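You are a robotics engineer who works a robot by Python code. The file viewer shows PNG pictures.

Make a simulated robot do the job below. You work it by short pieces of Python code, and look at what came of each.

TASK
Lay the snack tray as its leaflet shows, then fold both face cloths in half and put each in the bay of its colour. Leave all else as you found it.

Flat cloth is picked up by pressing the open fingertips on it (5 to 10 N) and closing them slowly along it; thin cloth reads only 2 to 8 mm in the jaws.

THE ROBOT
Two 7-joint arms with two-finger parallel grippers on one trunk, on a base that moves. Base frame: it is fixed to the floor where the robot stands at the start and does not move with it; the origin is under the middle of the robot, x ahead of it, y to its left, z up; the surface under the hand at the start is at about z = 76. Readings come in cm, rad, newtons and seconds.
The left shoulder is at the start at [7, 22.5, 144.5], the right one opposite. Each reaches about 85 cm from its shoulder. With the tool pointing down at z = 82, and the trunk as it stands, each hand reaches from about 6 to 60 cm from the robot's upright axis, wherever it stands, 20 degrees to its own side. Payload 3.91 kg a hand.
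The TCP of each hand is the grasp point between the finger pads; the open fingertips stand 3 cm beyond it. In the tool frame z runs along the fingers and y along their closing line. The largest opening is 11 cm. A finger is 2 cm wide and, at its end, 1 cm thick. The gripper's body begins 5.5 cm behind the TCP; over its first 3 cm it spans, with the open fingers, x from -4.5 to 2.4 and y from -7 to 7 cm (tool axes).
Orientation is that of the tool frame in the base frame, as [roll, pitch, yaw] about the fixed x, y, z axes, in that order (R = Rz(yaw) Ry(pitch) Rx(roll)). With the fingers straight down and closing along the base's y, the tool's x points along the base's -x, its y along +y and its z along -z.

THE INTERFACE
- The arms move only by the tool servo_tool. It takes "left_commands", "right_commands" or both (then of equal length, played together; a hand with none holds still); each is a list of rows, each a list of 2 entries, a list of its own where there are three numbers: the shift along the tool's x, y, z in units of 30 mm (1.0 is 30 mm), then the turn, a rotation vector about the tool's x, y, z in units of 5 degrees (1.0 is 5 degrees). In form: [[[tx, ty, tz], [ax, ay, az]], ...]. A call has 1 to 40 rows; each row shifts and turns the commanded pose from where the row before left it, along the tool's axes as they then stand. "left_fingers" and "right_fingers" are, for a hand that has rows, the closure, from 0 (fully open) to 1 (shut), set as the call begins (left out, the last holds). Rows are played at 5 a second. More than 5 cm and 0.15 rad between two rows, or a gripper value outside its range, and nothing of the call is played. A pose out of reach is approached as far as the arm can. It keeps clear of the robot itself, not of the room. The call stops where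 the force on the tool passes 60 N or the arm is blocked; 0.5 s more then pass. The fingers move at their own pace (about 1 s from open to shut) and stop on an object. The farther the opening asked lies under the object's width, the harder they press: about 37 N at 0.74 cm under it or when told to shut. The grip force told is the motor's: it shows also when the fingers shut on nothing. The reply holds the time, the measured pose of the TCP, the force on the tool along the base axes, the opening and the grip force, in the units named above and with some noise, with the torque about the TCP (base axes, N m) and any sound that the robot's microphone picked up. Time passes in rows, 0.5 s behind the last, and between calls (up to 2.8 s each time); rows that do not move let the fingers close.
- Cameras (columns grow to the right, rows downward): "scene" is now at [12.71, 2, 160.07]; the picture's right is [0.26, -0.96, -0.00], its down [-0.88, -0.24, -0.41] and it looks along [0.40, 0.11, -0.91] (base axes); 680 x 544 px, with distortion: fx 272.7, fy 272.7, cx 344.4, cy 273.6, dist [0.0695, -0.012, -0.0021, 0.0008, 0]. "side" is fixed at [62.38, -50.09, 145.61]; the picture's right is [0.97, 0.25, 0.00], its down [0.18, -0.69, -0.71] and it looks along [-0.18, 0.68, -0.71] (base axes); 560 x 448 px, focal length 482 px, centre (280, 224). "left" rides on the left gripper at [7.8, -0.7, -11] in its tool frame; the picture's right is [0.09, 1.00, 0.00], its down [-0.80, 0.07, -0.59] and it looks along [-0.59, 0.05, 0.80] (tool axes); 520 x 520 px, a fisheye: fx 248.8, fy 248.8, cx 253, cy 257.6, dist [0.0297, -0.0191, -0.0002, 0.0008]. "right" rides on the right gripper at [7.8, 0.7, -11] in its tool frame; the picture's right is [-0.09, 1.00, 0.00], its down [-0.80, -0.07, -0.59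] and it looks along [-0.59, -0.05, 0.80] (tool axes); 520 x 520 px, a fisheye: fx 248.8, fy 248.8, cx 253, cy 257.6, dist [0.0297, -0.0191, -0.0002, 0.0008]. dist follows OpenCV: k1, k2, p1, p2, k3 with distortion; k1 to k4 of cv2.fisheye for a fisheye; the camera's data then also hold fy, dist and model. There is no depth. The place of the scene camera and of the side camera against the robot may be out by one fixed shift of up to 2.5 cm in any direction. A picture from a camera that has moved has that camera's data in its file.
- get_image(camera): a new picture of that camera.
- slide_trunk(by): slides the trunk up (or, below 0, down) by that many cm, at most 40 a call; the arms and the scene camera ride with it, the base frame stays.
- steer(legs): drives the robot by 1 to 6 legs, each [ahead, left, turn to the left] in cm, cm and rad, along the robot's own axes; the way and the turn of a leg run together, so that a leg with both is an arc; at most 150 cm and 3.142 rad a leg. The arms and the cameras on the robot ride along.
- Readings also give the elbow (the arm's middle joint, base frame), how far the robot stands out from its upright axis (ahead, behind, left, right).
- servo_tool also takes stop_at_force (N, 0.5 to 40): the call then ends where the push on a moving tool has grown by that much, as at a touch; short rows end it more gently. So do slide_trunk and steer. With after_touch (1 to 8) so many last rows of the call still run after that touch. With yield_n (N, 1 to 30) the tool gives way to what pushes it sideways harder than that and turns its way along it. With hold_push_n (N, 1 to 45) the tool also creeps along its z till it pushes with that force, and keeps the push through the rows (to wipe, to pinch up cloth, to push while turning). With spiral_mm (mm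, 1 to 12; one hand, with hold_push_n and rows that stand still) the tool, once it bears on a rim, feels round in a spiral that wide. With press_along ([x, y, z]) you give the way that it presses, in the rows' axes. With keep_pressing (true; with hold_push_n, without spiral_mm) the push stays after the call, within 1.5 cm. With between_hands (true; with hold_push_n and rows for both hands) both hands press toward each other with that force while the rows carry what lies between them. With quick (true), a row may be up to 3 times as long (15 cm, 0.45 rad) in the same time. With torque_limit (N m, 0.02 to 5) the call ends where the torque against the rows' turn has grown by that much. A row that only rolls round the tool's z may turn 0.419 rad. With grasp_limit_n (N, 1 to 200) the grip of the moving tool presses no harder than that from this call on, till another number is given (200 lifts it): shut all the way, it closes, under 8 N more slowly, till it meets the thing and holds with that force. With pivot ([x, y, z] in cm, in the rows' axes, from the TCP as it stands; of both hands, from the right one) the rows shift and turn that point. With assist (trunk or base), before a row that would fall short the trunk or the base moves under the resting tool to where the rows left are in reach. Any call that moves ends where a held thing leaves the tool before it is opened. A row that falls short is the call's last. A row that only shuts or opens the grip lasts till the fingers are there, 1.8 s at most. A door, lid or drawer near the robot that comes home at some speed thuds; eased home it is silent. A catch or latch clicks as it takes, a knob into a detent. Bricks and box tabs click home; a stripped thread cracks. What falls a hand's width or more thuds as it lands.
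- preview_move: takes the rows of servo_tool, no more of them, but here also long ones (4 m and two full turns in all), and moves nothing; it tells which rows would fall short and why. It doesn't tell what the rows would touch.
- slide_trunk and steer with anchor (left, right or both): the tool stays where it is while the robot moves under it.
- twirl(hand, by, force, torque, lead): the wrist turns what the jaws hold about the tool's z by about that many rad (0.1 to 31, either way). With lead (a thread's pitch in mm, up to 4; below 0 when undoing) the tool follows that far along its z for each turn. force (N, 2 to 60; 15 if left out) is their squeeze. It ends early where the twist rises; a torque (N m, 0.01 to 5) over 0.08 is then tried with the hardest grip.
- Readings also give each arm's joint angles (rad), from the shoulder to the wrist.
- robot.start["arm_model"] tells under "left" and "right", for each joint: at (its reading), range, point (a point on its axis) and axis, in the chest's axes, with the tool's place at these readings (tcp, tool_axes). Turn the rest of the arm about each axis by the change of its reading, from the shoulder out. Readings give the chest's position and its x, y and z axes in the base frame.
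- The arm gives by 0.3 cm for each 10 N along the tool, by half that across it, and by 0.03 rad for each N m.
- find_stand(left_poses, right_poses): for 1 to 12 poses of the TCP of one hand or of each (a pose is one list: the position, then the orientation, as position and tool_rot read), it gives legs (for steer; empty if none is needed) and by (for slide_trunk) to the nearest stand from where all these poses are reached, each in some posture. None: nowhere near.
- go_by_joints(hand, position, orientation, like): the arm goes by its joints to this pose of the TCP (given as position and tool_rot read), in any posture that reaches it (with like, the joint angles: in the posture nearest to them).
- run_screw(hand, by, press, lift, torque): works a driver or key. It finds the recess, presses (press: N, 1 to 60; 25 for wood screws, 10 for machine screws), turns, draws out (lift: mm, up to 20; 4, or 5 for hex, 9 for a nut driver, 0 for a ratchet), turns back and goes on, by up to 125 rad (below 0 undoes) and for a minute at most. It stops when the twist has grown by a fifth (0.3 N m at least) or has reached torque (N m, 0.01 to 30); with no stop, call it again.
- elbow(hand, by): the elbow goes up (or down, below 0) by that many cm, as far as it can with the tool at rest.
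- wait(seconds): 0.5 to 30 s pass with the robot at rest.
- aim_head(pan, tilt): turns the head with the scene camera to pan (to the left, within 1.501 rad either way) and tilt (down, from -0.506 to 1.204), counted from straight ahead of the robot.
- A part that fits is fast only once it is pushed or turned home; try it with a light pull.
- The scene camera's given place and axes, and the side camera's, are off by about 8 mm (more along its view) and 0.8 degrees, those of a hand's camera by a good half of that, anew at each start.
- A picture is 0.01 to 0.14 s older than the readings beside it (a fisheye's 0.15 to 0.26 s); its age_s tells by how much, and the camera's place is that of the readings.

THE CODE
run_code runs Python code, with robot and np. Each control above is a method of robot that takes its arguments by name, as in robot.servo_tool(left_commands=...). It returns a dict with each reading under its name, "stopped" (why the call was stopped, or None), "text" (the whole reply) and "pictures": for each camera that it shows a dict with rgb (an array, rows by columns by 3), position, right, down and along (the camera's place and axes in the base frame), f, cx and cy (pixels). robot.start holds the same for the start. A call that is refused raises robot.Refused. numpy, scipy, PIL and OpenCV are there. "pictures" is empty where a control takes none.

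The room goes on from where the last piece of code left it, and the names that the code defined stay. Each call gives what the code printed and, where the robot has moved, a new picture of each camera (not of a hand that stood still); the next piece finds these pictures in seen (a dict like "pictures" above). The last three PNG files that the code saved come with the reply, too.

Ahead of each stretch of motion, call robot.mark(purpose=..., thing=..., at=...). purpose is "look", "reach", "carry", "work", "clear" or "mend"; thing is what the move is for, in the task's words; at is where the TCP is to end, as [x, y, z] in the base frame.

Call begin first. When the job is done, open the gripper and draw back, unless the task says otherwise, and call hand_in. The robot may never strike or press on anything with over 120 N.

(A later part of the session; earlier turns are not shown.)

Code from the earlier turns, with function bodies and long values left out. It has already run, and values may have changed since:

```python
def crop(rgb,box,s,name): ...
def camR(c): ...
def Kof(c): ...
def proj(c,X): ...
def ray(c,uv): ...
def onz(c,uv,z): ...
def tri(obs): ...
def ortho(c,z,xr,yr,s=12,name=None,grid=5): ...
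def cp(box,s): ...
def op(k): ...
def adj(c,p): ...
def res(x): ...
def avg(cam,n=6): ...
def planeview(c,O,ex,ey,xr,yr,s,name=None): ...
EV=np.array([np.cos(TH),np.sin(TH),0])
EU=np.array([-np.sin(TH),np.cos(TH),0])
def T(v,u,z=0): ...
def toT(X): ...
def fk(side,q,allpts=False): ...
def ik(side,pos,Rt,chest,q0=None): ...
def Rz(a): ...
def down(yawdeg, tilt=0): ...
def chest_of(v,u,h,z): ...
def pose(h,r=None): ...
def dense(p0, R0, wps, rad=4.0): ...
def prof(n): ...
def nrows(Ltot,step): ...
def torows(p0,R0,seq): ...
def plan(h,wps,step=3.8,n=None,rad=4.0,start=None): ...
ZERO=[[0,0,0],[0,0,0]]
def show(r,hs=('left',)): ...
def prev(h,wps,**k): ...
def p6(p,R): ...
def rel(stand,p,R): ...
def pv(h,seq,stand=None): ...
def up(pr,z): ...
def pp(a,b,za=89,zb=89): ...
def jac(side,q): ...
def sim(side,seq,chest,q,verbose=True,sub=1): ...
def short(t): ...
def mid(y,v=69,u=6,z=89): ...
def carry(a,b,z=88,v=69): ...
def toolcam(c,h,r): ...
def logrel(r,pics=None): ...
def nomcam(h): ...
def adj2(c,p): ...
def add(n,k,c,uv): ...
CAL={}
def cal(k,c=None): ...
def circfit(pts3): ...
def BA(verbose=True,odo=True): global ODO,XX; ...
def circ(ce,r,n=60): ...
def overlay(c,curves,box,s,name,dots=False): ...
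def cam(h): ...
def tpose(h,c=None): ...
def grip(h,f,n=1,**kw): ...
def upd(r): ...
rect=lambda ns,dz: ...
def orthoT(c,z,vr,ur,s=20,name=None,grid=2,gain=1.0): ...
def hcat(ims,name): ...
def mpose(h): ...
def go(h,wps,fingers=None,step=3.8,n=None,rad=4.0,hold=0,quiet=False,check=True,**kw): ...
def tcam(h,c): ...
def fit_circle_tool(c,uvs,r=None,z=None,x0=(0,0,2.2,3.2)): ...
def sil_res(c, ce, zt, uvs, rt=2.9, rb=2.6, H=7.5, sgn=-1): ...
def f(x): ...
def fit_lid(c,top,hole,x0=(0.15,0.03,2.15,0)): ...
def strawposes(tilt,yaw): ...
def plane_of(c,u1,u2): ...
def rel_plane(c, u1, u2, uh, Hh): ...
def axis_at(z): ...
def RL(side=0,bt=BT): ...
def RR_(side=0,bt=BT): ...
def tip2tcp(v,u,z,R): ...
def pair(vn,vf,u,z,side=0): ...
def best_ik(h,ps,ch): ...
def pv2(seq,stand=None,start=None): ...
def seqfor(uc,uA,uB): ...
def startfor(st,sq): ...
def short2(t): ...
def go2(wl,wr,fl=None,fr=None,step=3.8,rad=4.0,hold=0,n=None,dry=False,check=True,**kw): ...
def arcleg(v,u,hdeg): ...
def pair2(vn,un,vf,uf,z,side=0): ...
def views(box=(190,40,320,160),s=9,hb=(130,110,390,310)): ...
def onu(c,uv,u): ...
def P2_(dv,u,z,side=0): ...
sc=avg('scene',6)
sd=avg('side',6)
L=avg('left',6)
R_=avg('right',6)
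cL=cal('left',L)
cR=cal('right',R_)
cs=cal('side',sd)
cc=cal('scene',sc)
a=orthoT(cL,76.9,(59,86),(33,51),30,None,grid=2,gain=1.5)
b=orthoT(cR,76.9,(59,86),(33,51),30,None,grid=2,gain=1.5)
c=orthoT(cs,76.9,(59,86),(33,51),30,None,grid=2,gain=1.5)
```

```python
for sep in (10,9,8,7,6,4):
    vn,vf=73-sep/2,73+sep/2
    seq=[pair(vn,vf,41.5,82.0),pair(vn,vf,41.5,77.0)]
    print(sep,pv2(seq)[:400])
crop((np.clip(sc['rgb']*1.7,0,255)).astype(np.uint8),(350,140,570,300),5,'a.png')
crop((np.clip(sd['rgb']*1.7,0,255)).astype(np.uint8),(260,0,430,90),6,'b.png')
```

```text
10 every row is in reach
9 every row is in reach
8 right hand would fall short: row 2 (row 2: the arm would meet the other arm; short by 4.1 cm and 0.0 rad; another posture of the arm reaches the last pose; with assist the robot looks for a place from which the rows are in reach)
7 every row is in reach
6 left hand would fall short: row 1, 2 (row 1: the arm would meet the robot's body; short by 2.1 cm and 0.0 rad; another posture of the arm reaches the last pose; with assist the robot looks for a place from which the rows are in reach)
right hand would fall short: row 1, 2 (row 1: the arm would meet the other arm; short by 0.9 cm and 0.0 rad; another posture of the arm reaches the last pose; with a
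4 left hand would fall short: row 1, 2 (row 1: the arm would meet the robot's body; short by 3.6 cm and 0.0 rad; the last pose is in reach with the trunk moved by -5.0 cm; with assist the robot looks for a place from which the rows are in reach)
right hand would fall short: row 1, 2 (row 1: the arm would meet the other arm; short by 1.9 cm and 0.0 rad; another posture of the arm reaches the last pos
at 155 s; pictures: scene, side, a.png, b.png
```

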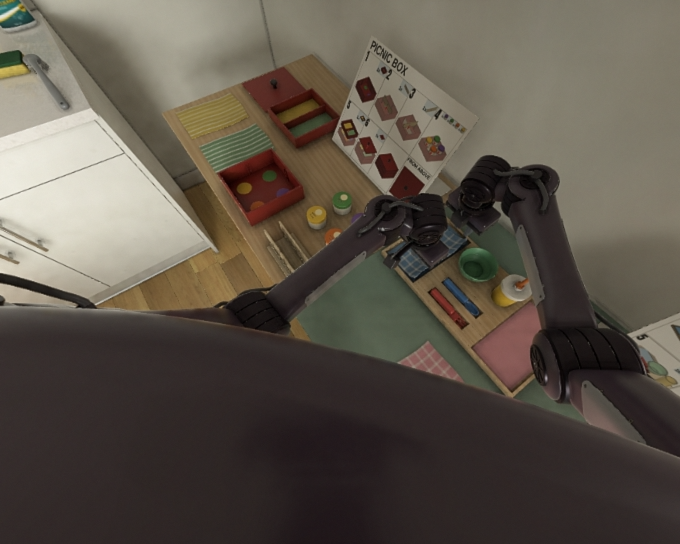

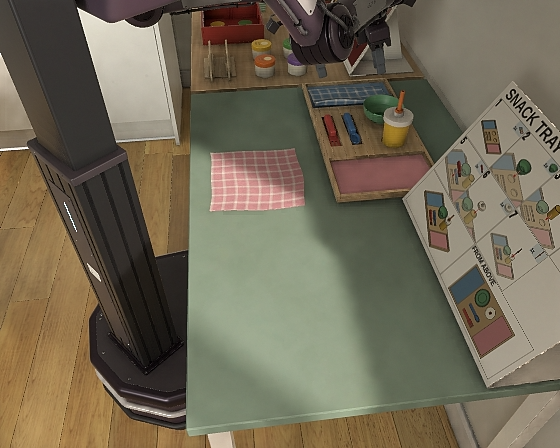

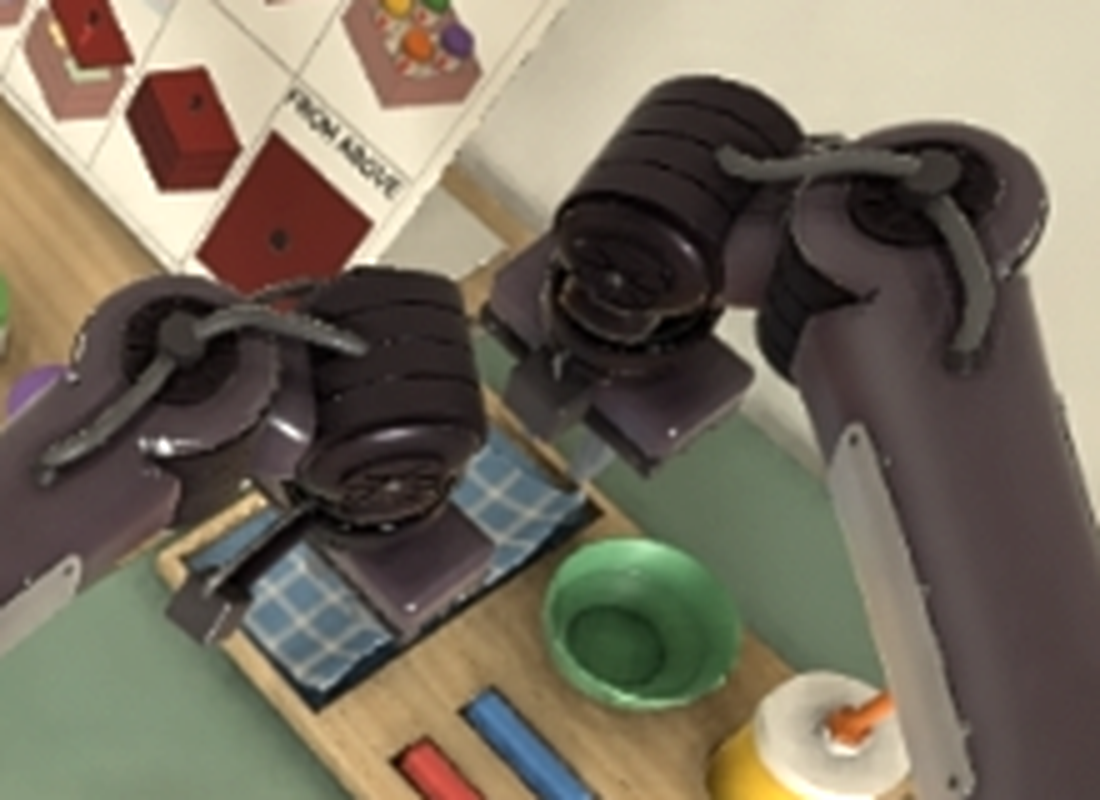

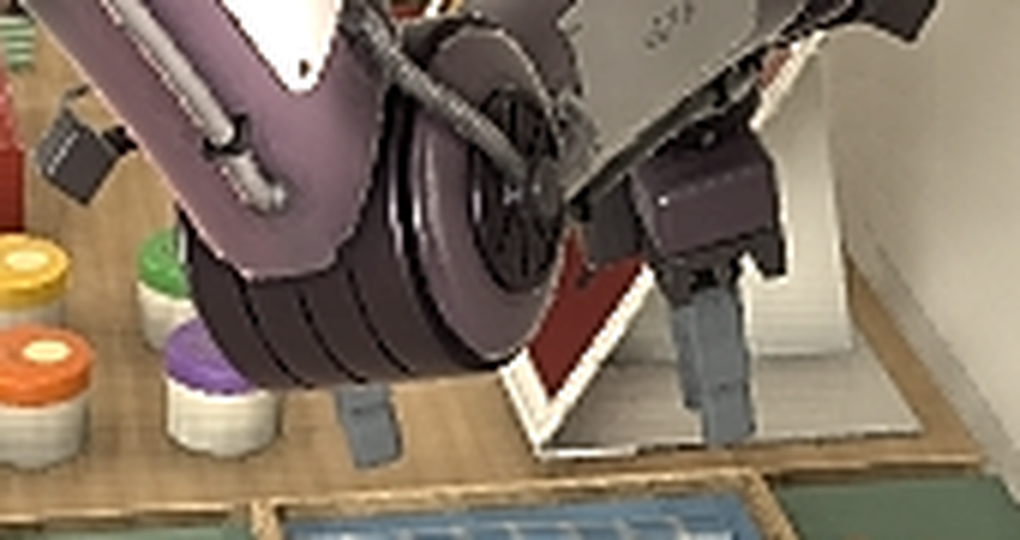

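```python
vn,vf=67.3,78.8
a=pair(vn-0.5,vf-0.2,41.1,82.0); b=pair(vn,vf,41.5,79.6)
robot.mark(purpose='work',thing='blue face cloth (smooth its fold flat)',at=[float(x) for x in pair(vn,vf,41.5,77.1)[0][0]])
r=go2([a[0],b[0]],[a[1],b[1]],fl=0.553,fr=0.553,step=2.0)
cL=cal('left',cam('left')); cR=cal('right',cam('right'))
hcat([orthoT(c,78.3,(59,86),(33,51),30,None,grid=2,gain=1.6) for c in(cL,cR)],'a.png')
crop(cam('side')['rgb'],(295,60,405,120),10,'b.png')
```

```text
t 157.0 stopped None
left T [66.77 41.47 82.46] rpy [ 179.9   14.8 -158.7] F [-0.7, 0.3, 0.5] M [0.01, 0.03, -0.03] w 4.91 g 0.0 q [0.515, -0.143, -0.667, 0.953, -0.506, -1.127, 0.476]
right T [78.07 41.56 82.5 ] rpy [179.9 -15.1  21.1] F [-0.4, -0.6, -0.1] M [0.02, -0.01, 0.03] w 4.94 g 0.1 q [0.691, 0.162, -0.6, 0.831, -0.665, -1.173, -1.365]
["left joints allow a turn about the tool's z of: [2.618, -0.175]", "right joints allow a turn about the tool's z of: [1.92, -3.142]"] chest z 132.93
at 157 s; pictures: scene, right, left, side, a.png, b.png
```

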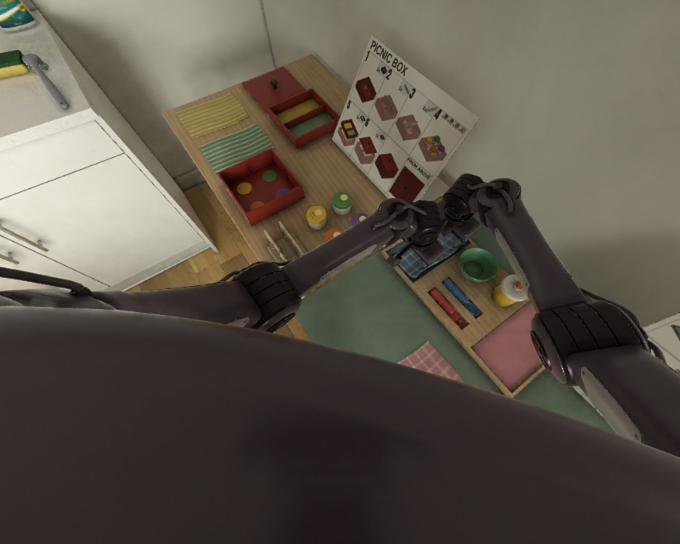

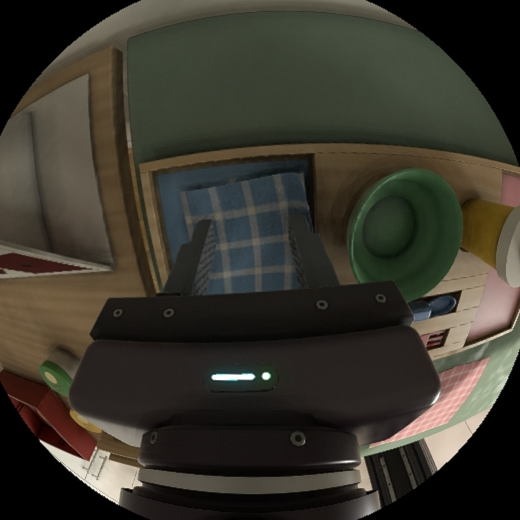

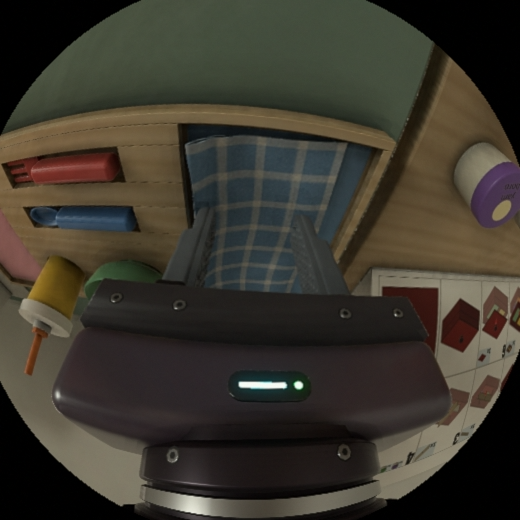

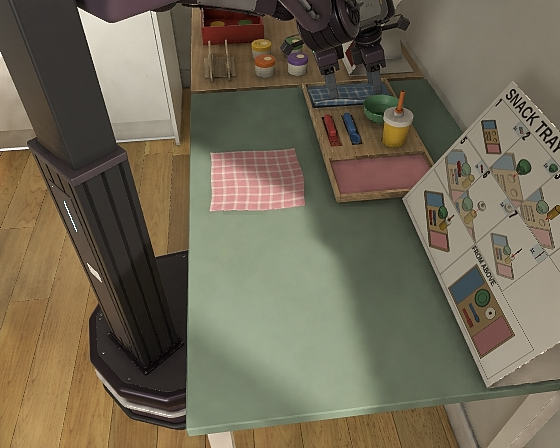

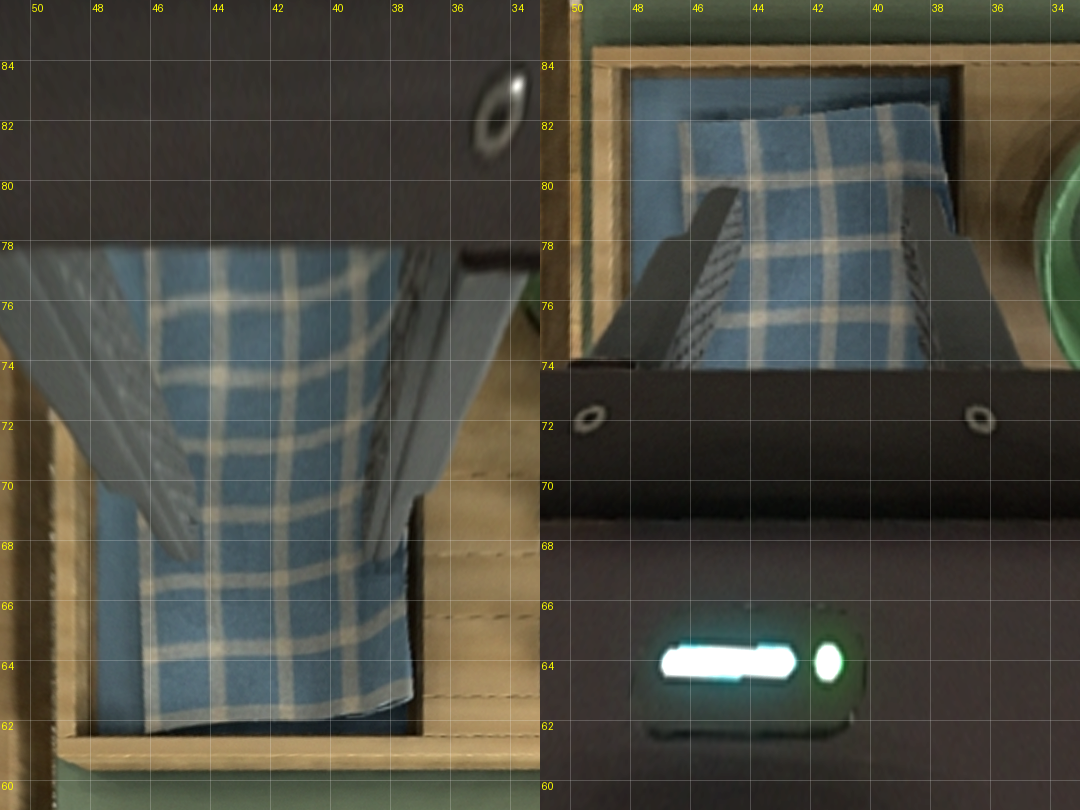

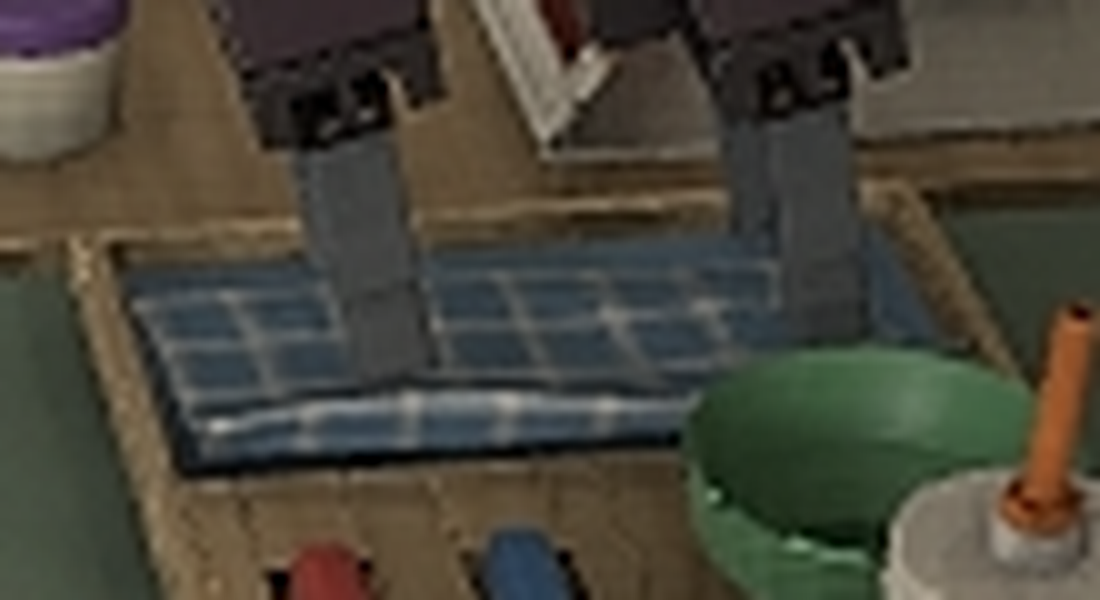

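```python
b=pair(vn,vf,41.65,77.15)
r=go2([b[0]],[b[1]],step=0.7,hold=2,stop_at_force=5)
def look2(z,vr=(59,86),ur=(33,51),box=(295,60,405,120),s=10):
    cL=cal('left',cam('left')); cR=cal('right',cam('right'))
    hcat([orthoT(c,z,vr,ur,30,None,grid=2,gain=1.6) for c in(cL,cR)],'a.png')
    crop(avg('side',4)['rgb'],box,s,'b.png')
look2(76.9)
```

```text
t 159.0 stopped stopped in row 7 (left hand): the force on the tool changed by as much as was asked; the commanded pose now lies on the row's line, as far along as the tool got
left T [66.48 41.77 80.59] rpy [-179.8   15.2 -159.1] F [-0.2, 0.5, 1.2] M [0.02, -0.02, -0.01] w 4.91 g 0.1 q [0.527, -0.145, -0.688, 0.883, -0.478, -1.058, 0.45]
right T [78.   41.78 80.48] rpy [179.9 -15.1  21.1] F [-0.6, 0.7, 1.5] M [0.01, -0.01, -0.02] w 4.94 g 0.1 q [0.709, 0.145, -0.649, 0.75, -0.606, -1.108, -1.391]
["left joints allow a turn about the tool's z of: [2.618, -0.175]", "right joints allow a turn about the tool's z of: [1.92, -3.142]", "stopped in row 7 (left hand): the force on the tool changed by as much as was asked; the commanded pose now lies on the row's line, as far along as the tool got"] chest z 132.93
at 159 s; pictures: scene, right, left, side, a.png, b.png
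```

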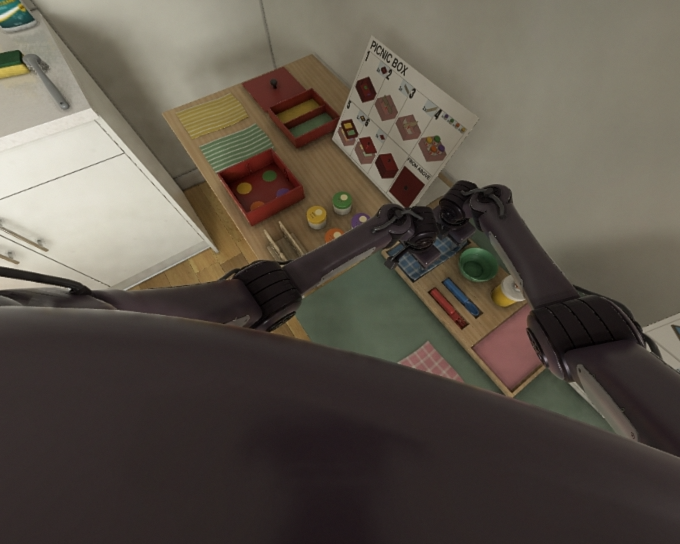

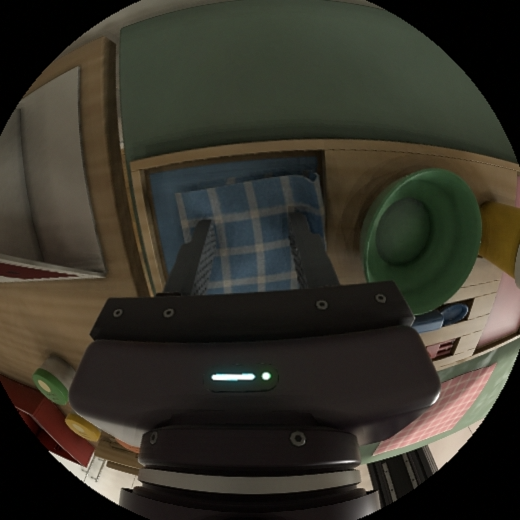

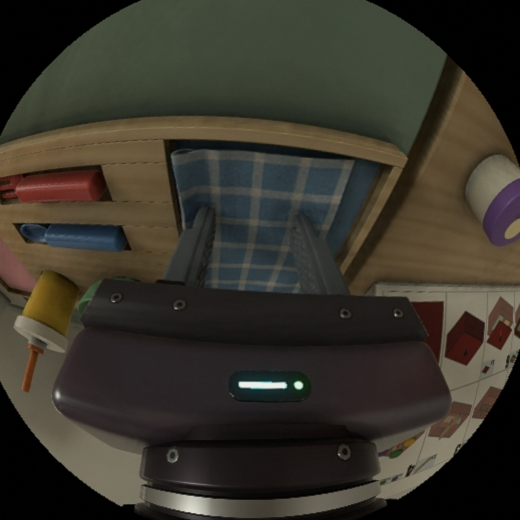

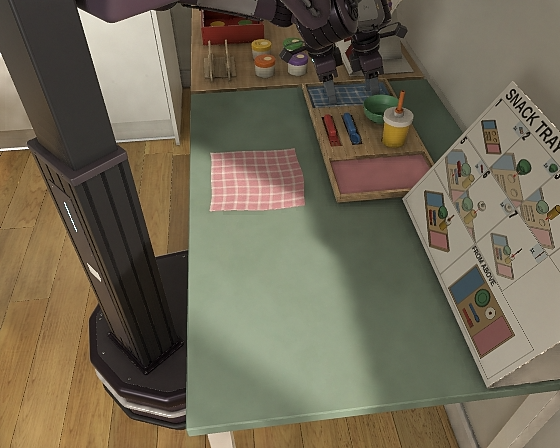

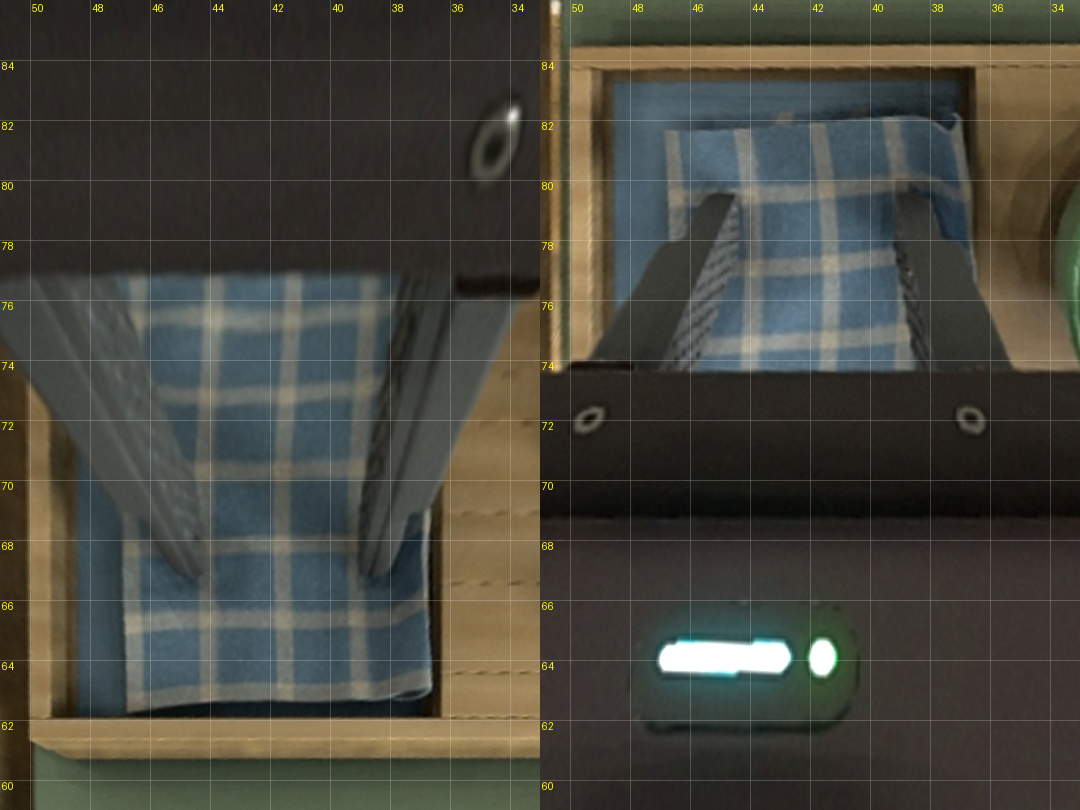

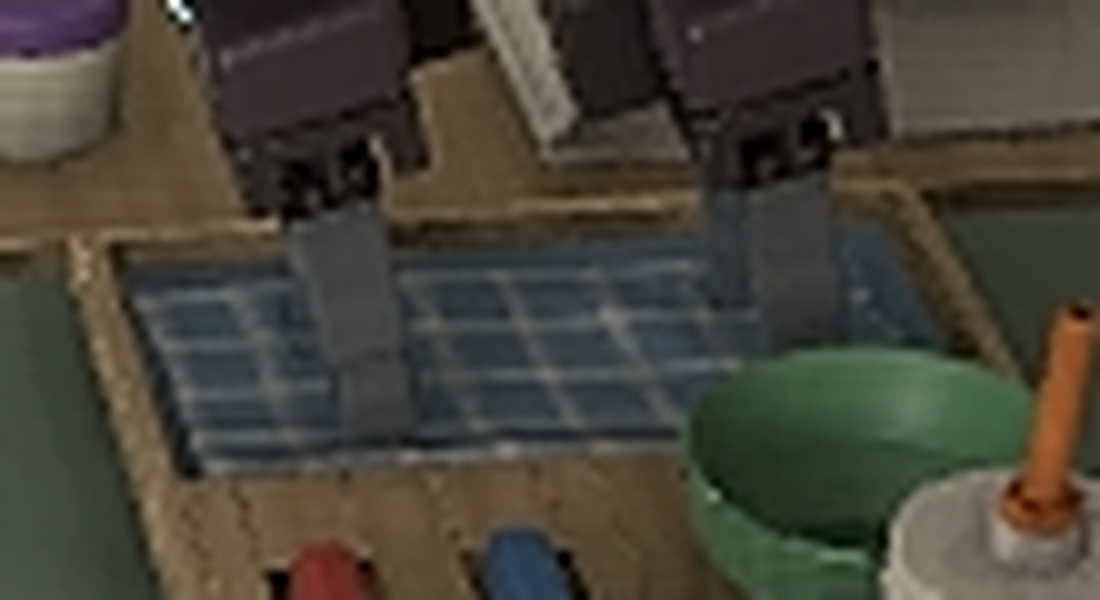

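```python
def slide2(du,n,push,pre=2,dv=0.0):
    rows={}
    for h in('left','right'):
        p,R=mpose(h); d=R.T@(du*EU+dv*EV)/n/3.0
        rows[h]=[ZERO]*pre+[[[float(x) for x in d],[0,0,0]] for _ in range(n)]
    r=upd(robot.servo_tool(left_commands=rows['left'],right_commands=rows['right'],hold_push_n=push)); show(r,('left','right')); return r
r=slide2(0.5,3,3.5)
look2(76.9)
crop((np.clip(avg('right',4)['rgb']*1.8,0,255)).astype(np.uint8),(150,140,340,260),7,'c.png')
```

```text
t 160.5 stopped None
left T [66.45 42.06 80.52] rpy [-179.9   15.2 -159.2] F [0.8, -1.8, 4.7] M [0.04, 0.02, 0.03] w 4.9 g 0.0 q [0.534, -0.143, -0.681, 0.873, -0.48, -1.051, 0.443]
right T [78.08 42.24 80.54] rpy [179.9 -15.1  21. ] F [-0.4, -0.7, 2.6] M [0.07, -0.02, -0.01] w 4.94 g 0.1 q [0.728, 0.127, -0.656, 0.712, -0.593, -1.096, -1.401]
["left joints allow a turn about the tool's z of: [2.618, -0.175]", "right joints allow a turn about the tool's z of: [1.92, -3.142]"] chest z 132.94
at 160 s; pictures: scene, right, left, side, a.png, b.png, c.png
```

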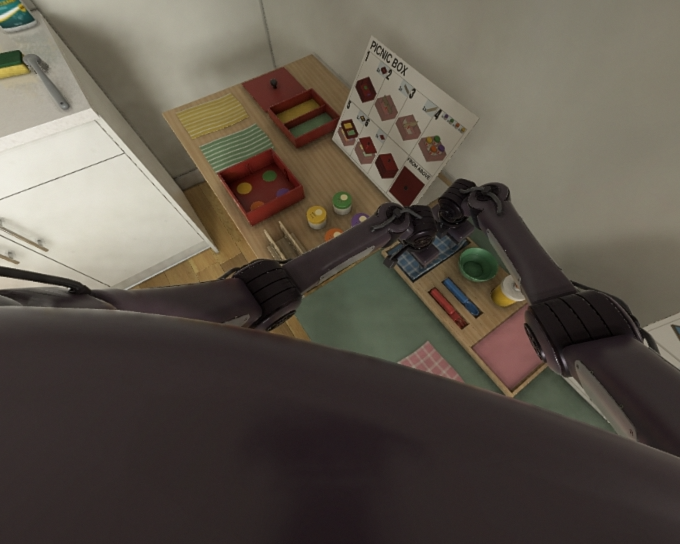

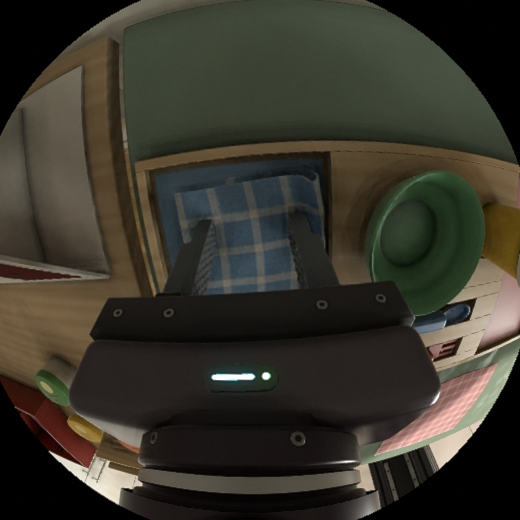

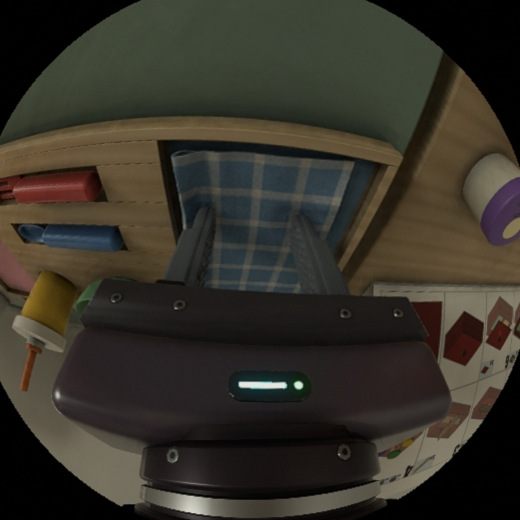

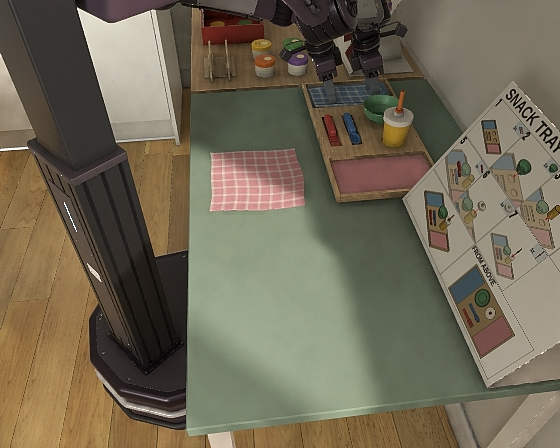

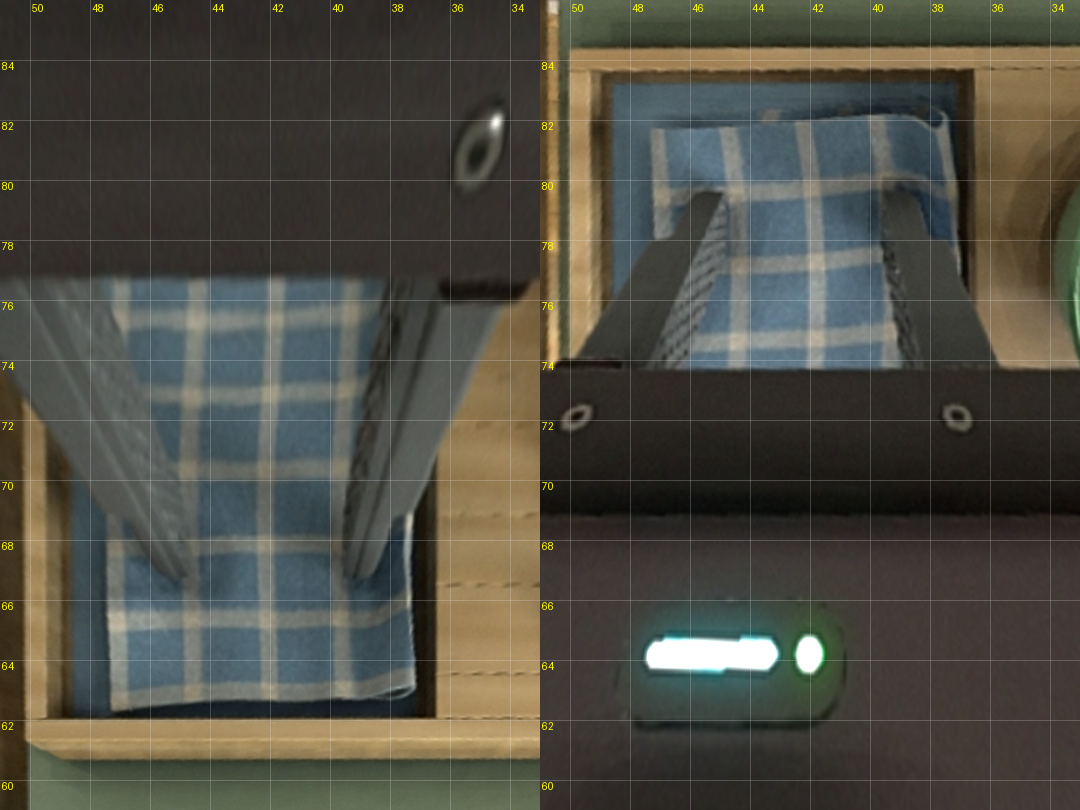

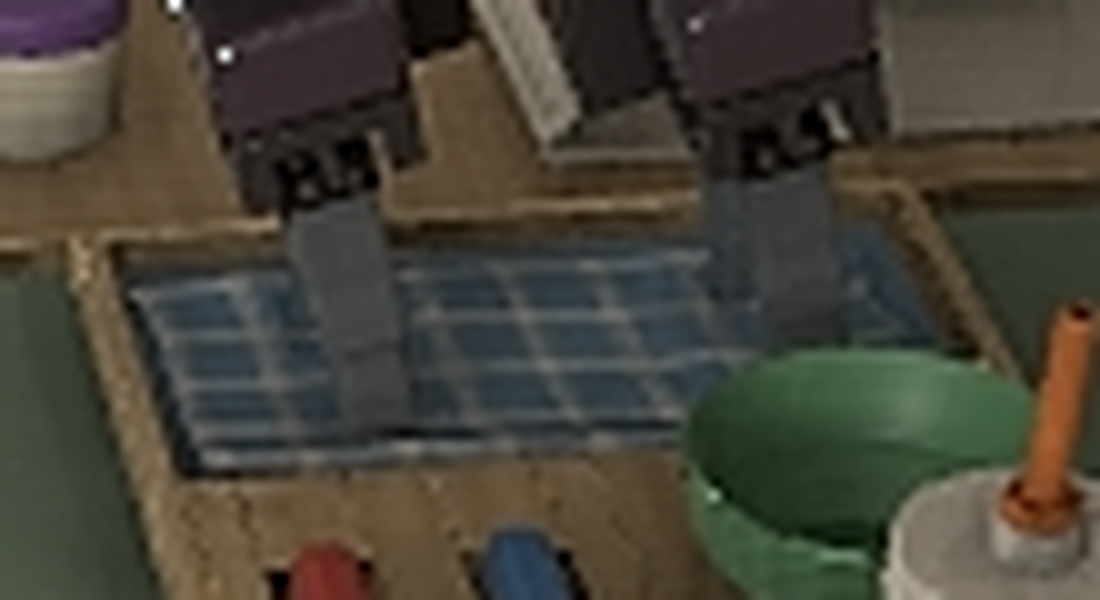

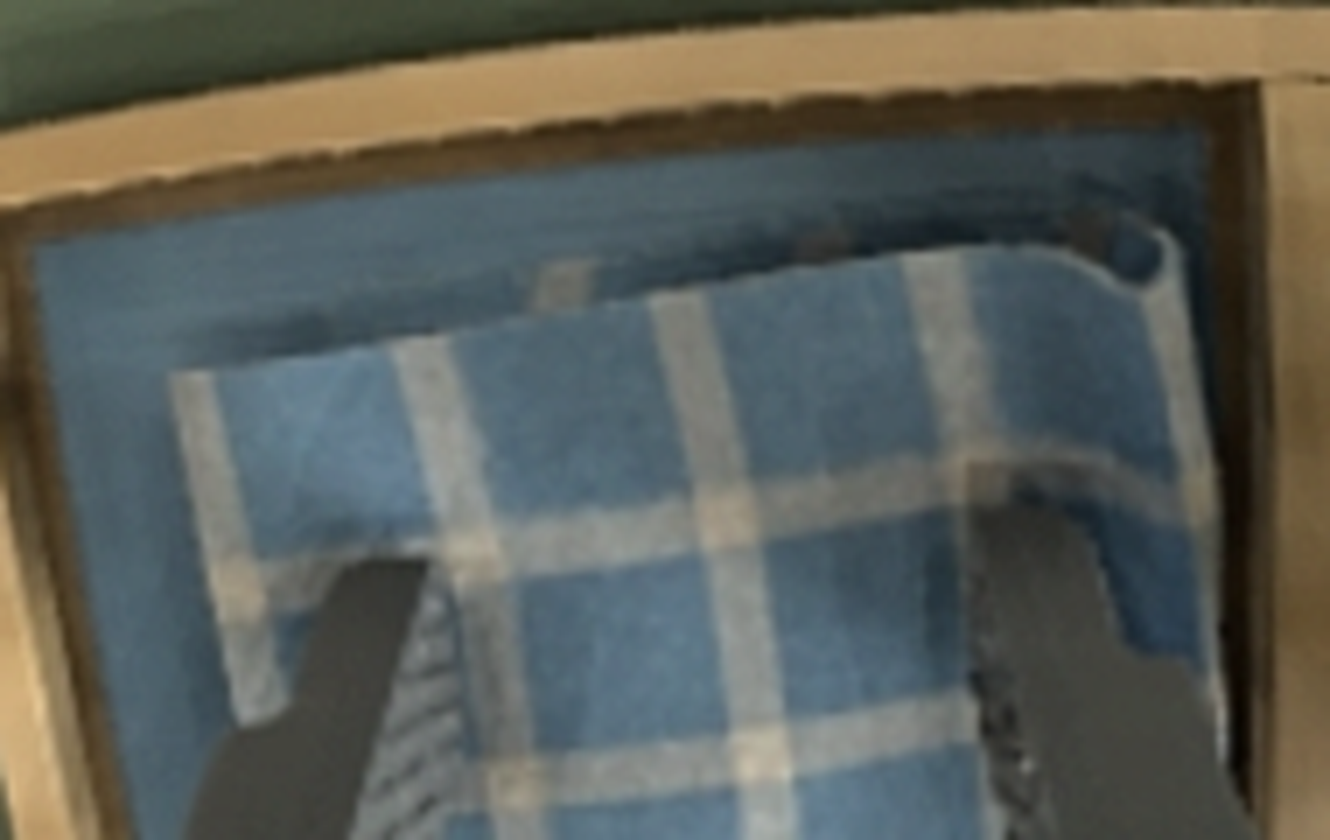

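```python
PN=(37.5,13.0); PF=(51.4,12.35)
DV=27.45
def pk(z): return pair2(PN[0],PN[1],PF[0],PF[1],z)
def pl(u,z,side=0,dv=DV): return pair2(PN[0]+dv,u,PF[0]+dv,u,z,side)
seqP=[pk(83),pk(76.75),pk(87),pl(12.5,88.9,0,14),pl(13.5,88.9),pl(14.3,87),pl(14.0,85.5,1),pl(11,82.3,5),pl(7.7,79.4,9),pl(5.9,78.2,10),pl(6.5,84,5,DV-1.5),pl(7,90,0,DV-8)]
import itertools
for st in [(15,-3,48,133),(14,-2,51,133),(16,-4,46,133),(15,0,52,133),(14,2,55,133),(13,4,58,133),(13,6,61,133),(16,-6,50,133),(16,-8,55,133),(16,-10,61,133)]:
    pre=[rel(st,*x) for x in pk(83)]
    t=pv2(seqP,st,start=([pair(66,78,42,84)[0],pair(56,70,40,86)[0]],[pair(66,78,42,84)[1],pair(56,70,40,86)[1]]))
    print(st,[toT(p[0]).round(1) for p in pre],short2(t)[:500])
```

```text
(15, -3, 48, 133) [array([37.6, 34.5, 85.8]), array([51.3, 37.1, 85.8])] left 12|robot's body|1.1
(14, -2, 51, 133) [array([39.8, 32.8, 85.8]), array([53.6, 34.6, 85.8])] left 11, 12, |robot's body|2.3
(16, -4, 46, 133) [array([35.7, 35.8, 85.8]), array([49.3, 38.9, 85.8])] every row is in reach
(15, 0, 52, 133) [array([39.5, 30.3, 85.8]), array([53.3, 31.9, 85.8])] left 11, 12, |robot's body|3.9
(14, 2, 55, 133) [array([41.5, 27.4, 85.8]), array([55.4, 28.2, 85.8])] left 10, 11, |robot's body|3.7
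(13, 4, 58, 133) [array([43.3, 24.3, 85.8]), array([57.2, 24.4, 85.8])] left 7, 8, 9,|robot's body|3.1
(13, 6, 61, 133) [array([43.8, 21.1, 85.8]), array([57.7, 20.5, 85.8])] left 7, 8, 9,|robot's body|8.2
(16, -6, 50, 133) [array([36.8, 36.7, 85.8]), array([50.5, 38.7, 85.8])] every row is in reach
(16, -8, 55, 133) [array([38.5, 37.1, 85.8]), array([52.4, 38. , 85.8])] left 12|robot's body|1.1
(16, -10, 61, 133) [array([40.8, 37.1, 85.8]), array([54.7, 36.5, 85.8])] left 11, 12, |robot's body|2.4
at 160 s; pictures: scene, side
```

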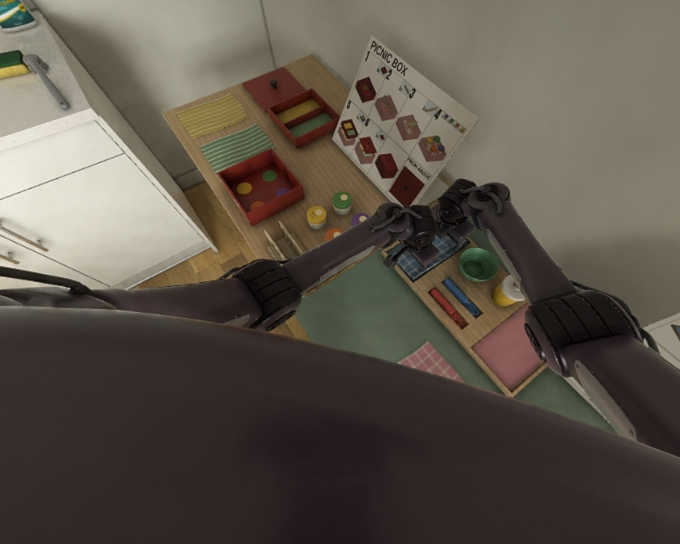

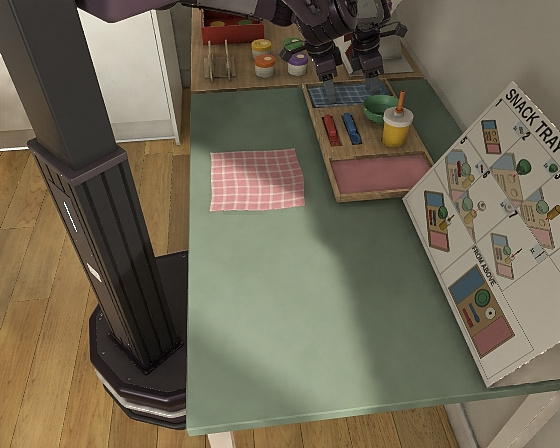

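```python
a=pair(67.1,78.7,42.1,79.6); b=pair(64.5,77.2,41.8,83.2)
robot.mark(purpose='clear',thing='blue face cloth',at=[float(x) for x in b[0][0]])
r=go2([a[0],b[0]],[a[1],b[1]],step=2.2,rad=2.0)
look2(77.2)
cs=cal('side',avg('side',6))
orthoT(cs,76.9,(59,86),(33,51),30,'c.png',grid=2,gain=1.5)
```

```text
t 162.1 stopped None
left T [63.74 41.92 86.06] rpy [-179.8   15.2 -159.1] F [0.5, 0.2, 0.7] M [-0.02, 0.0, -0.04] w 4.91 g 0.1 q [0.396, -0.093, -0.569, 1.218, -0.634, -1.276, 0.511]
right T [76.41 41.87 85.92] rpy [179.9 -15.   21.1] F [-0.4, 0.0, 0.3] M [0.03, 0.03, 0.0] w 4.94 g 0.1 q [0.642, 0.159, -0.511, 0.993, -0.791, -1.311, -1.283]
["left joints allow a turn about the tool's z of: [2.793, -0.349]", "right joints allow a turn about the tool's z of: [2.443, -3.316]"] chest z 132.93
at 162 s; pictures: scene, right, left, side, a.png, b.png, c.png
```

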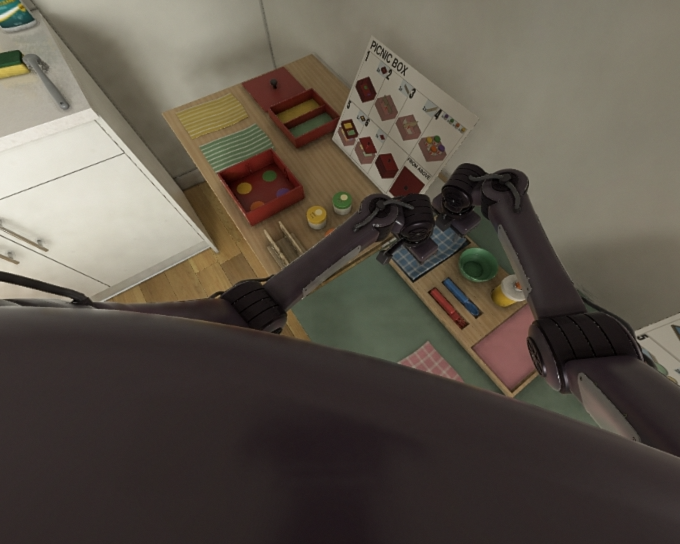

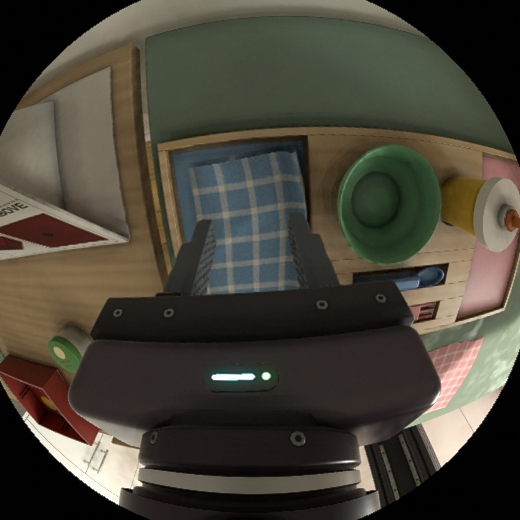

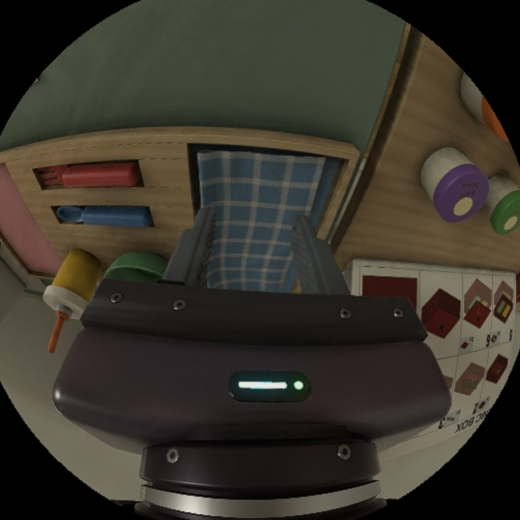

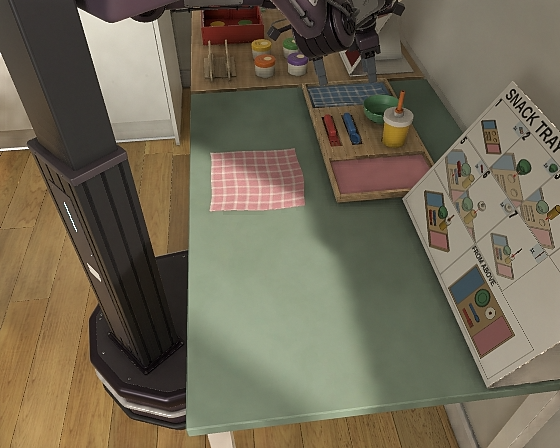

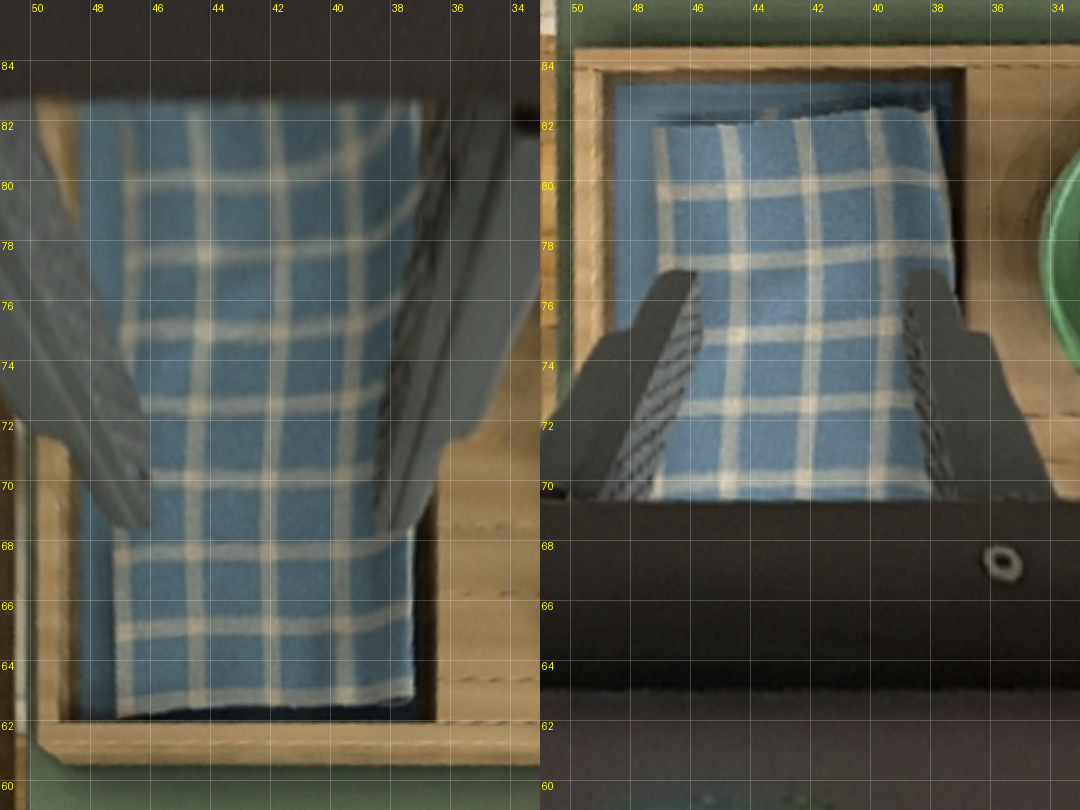

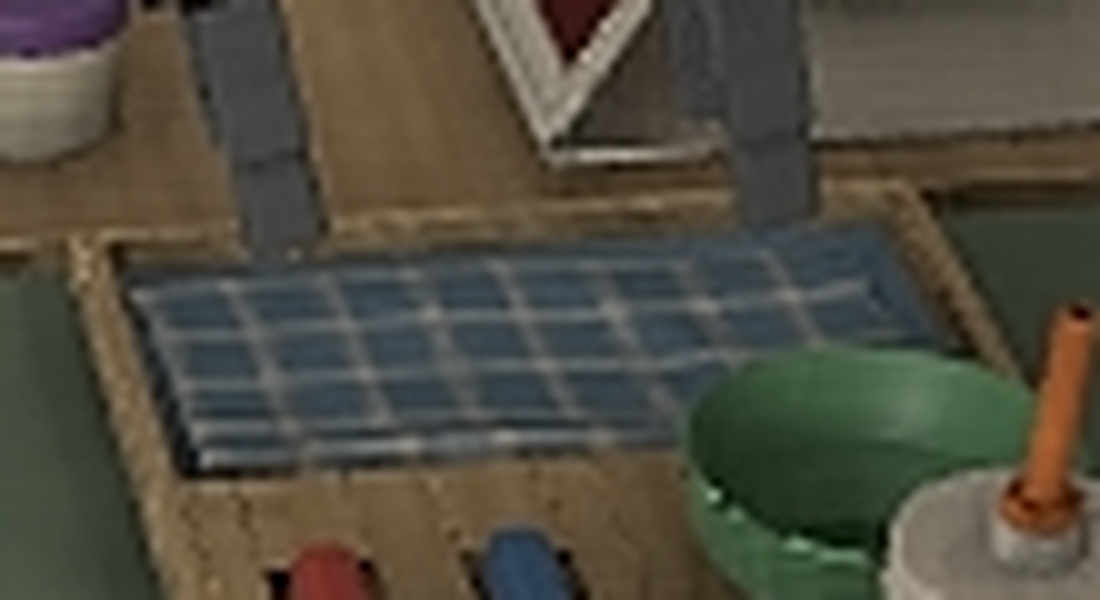

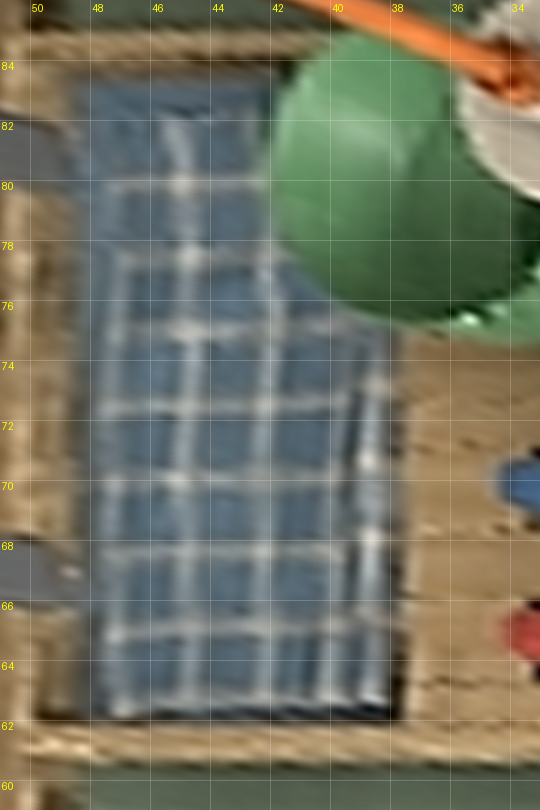

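```python
seqP=[pk(83),pk(76.75),pk(87),pl(12.5,88.9,0,14),pl(13.5,88.9),pl(14.3,87),pl(14.0,85.5,1),pl(11,82.3,5),pl(7.7,79.4,9),pl(5.9,78.2,10),pl(6.5,80,5),pair(67.3,78.8,8.7,79.7),pair(67.3,78.8,8.8,77.5),pair(64,77,9,84),pair(50,65,9,90)]
for st in [(16,-4,46,133),(17,-4,46,133),(18,-4,46,133),(17,-5,47,133),(17,-3,44,133),(16,-3,43,133),(18,-6,49,133),(17,-6,48,133),(15,-5,45,133),(19,-5,47,133)]:
    pre=[rel(st,*x) for x in pk(83)]
    t=pv2(seqP,st,start=([pair(56,70,40,84)[0]],[pair(56,70,40,84)[1]]))
    print(st,[toT(p[0]).round(1) for p in pre],short2(t)[:500])
```

```text
(16, -4, 46, 133) [array([35.7, 35.8, 85.8]), array([49.3, 38.9, 85.8])] every row is in reach
(17, -4, 46, 133) [array([34.7, 35.6, 85.8]), array([48.3, 38.6, 85.8])] every row is in reach
(18, -4, 46, 133) [array([33.7, 35.3, 85.8]), array([47.3, 38.3, 85.8])] every row is in reach
(17, -5, 47, 133) [array([34.8, 36.3, 85.8]), array([48.5, 39.1, 85.8])] every row is in reach
(17, -3, 44, 133) [array([34.2, 35.1, 85.8]), array([47.7, 38.6, 85.8])] every row is in reach
(16, -3, 43, 133) [array([34.8, 35.7, 85.8]), array([48.2, 39.4, 85.8])] every row is in reach
(18, -6, 49, 133) [array([34.4, 36.5, 85.8]), array([48.1, 38.8, 85.8])] every row is in reach
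(17, -6, 48, 133) [array([35. , 37. , 85.8]), array([48.7, 39.5, 85.8])] every row is in reach
(15, -5, 45, 133) [array([36. , 37.4, 85.8]), array([49.5, 40.6, 85.8])] every row is in reach
(19, -5, 47, 133) [array([32.9, 35.8, 85.8]), array([46.5, 38.6, 85.8])] every row is in reach
at 162 s; pictures: scene, side
```

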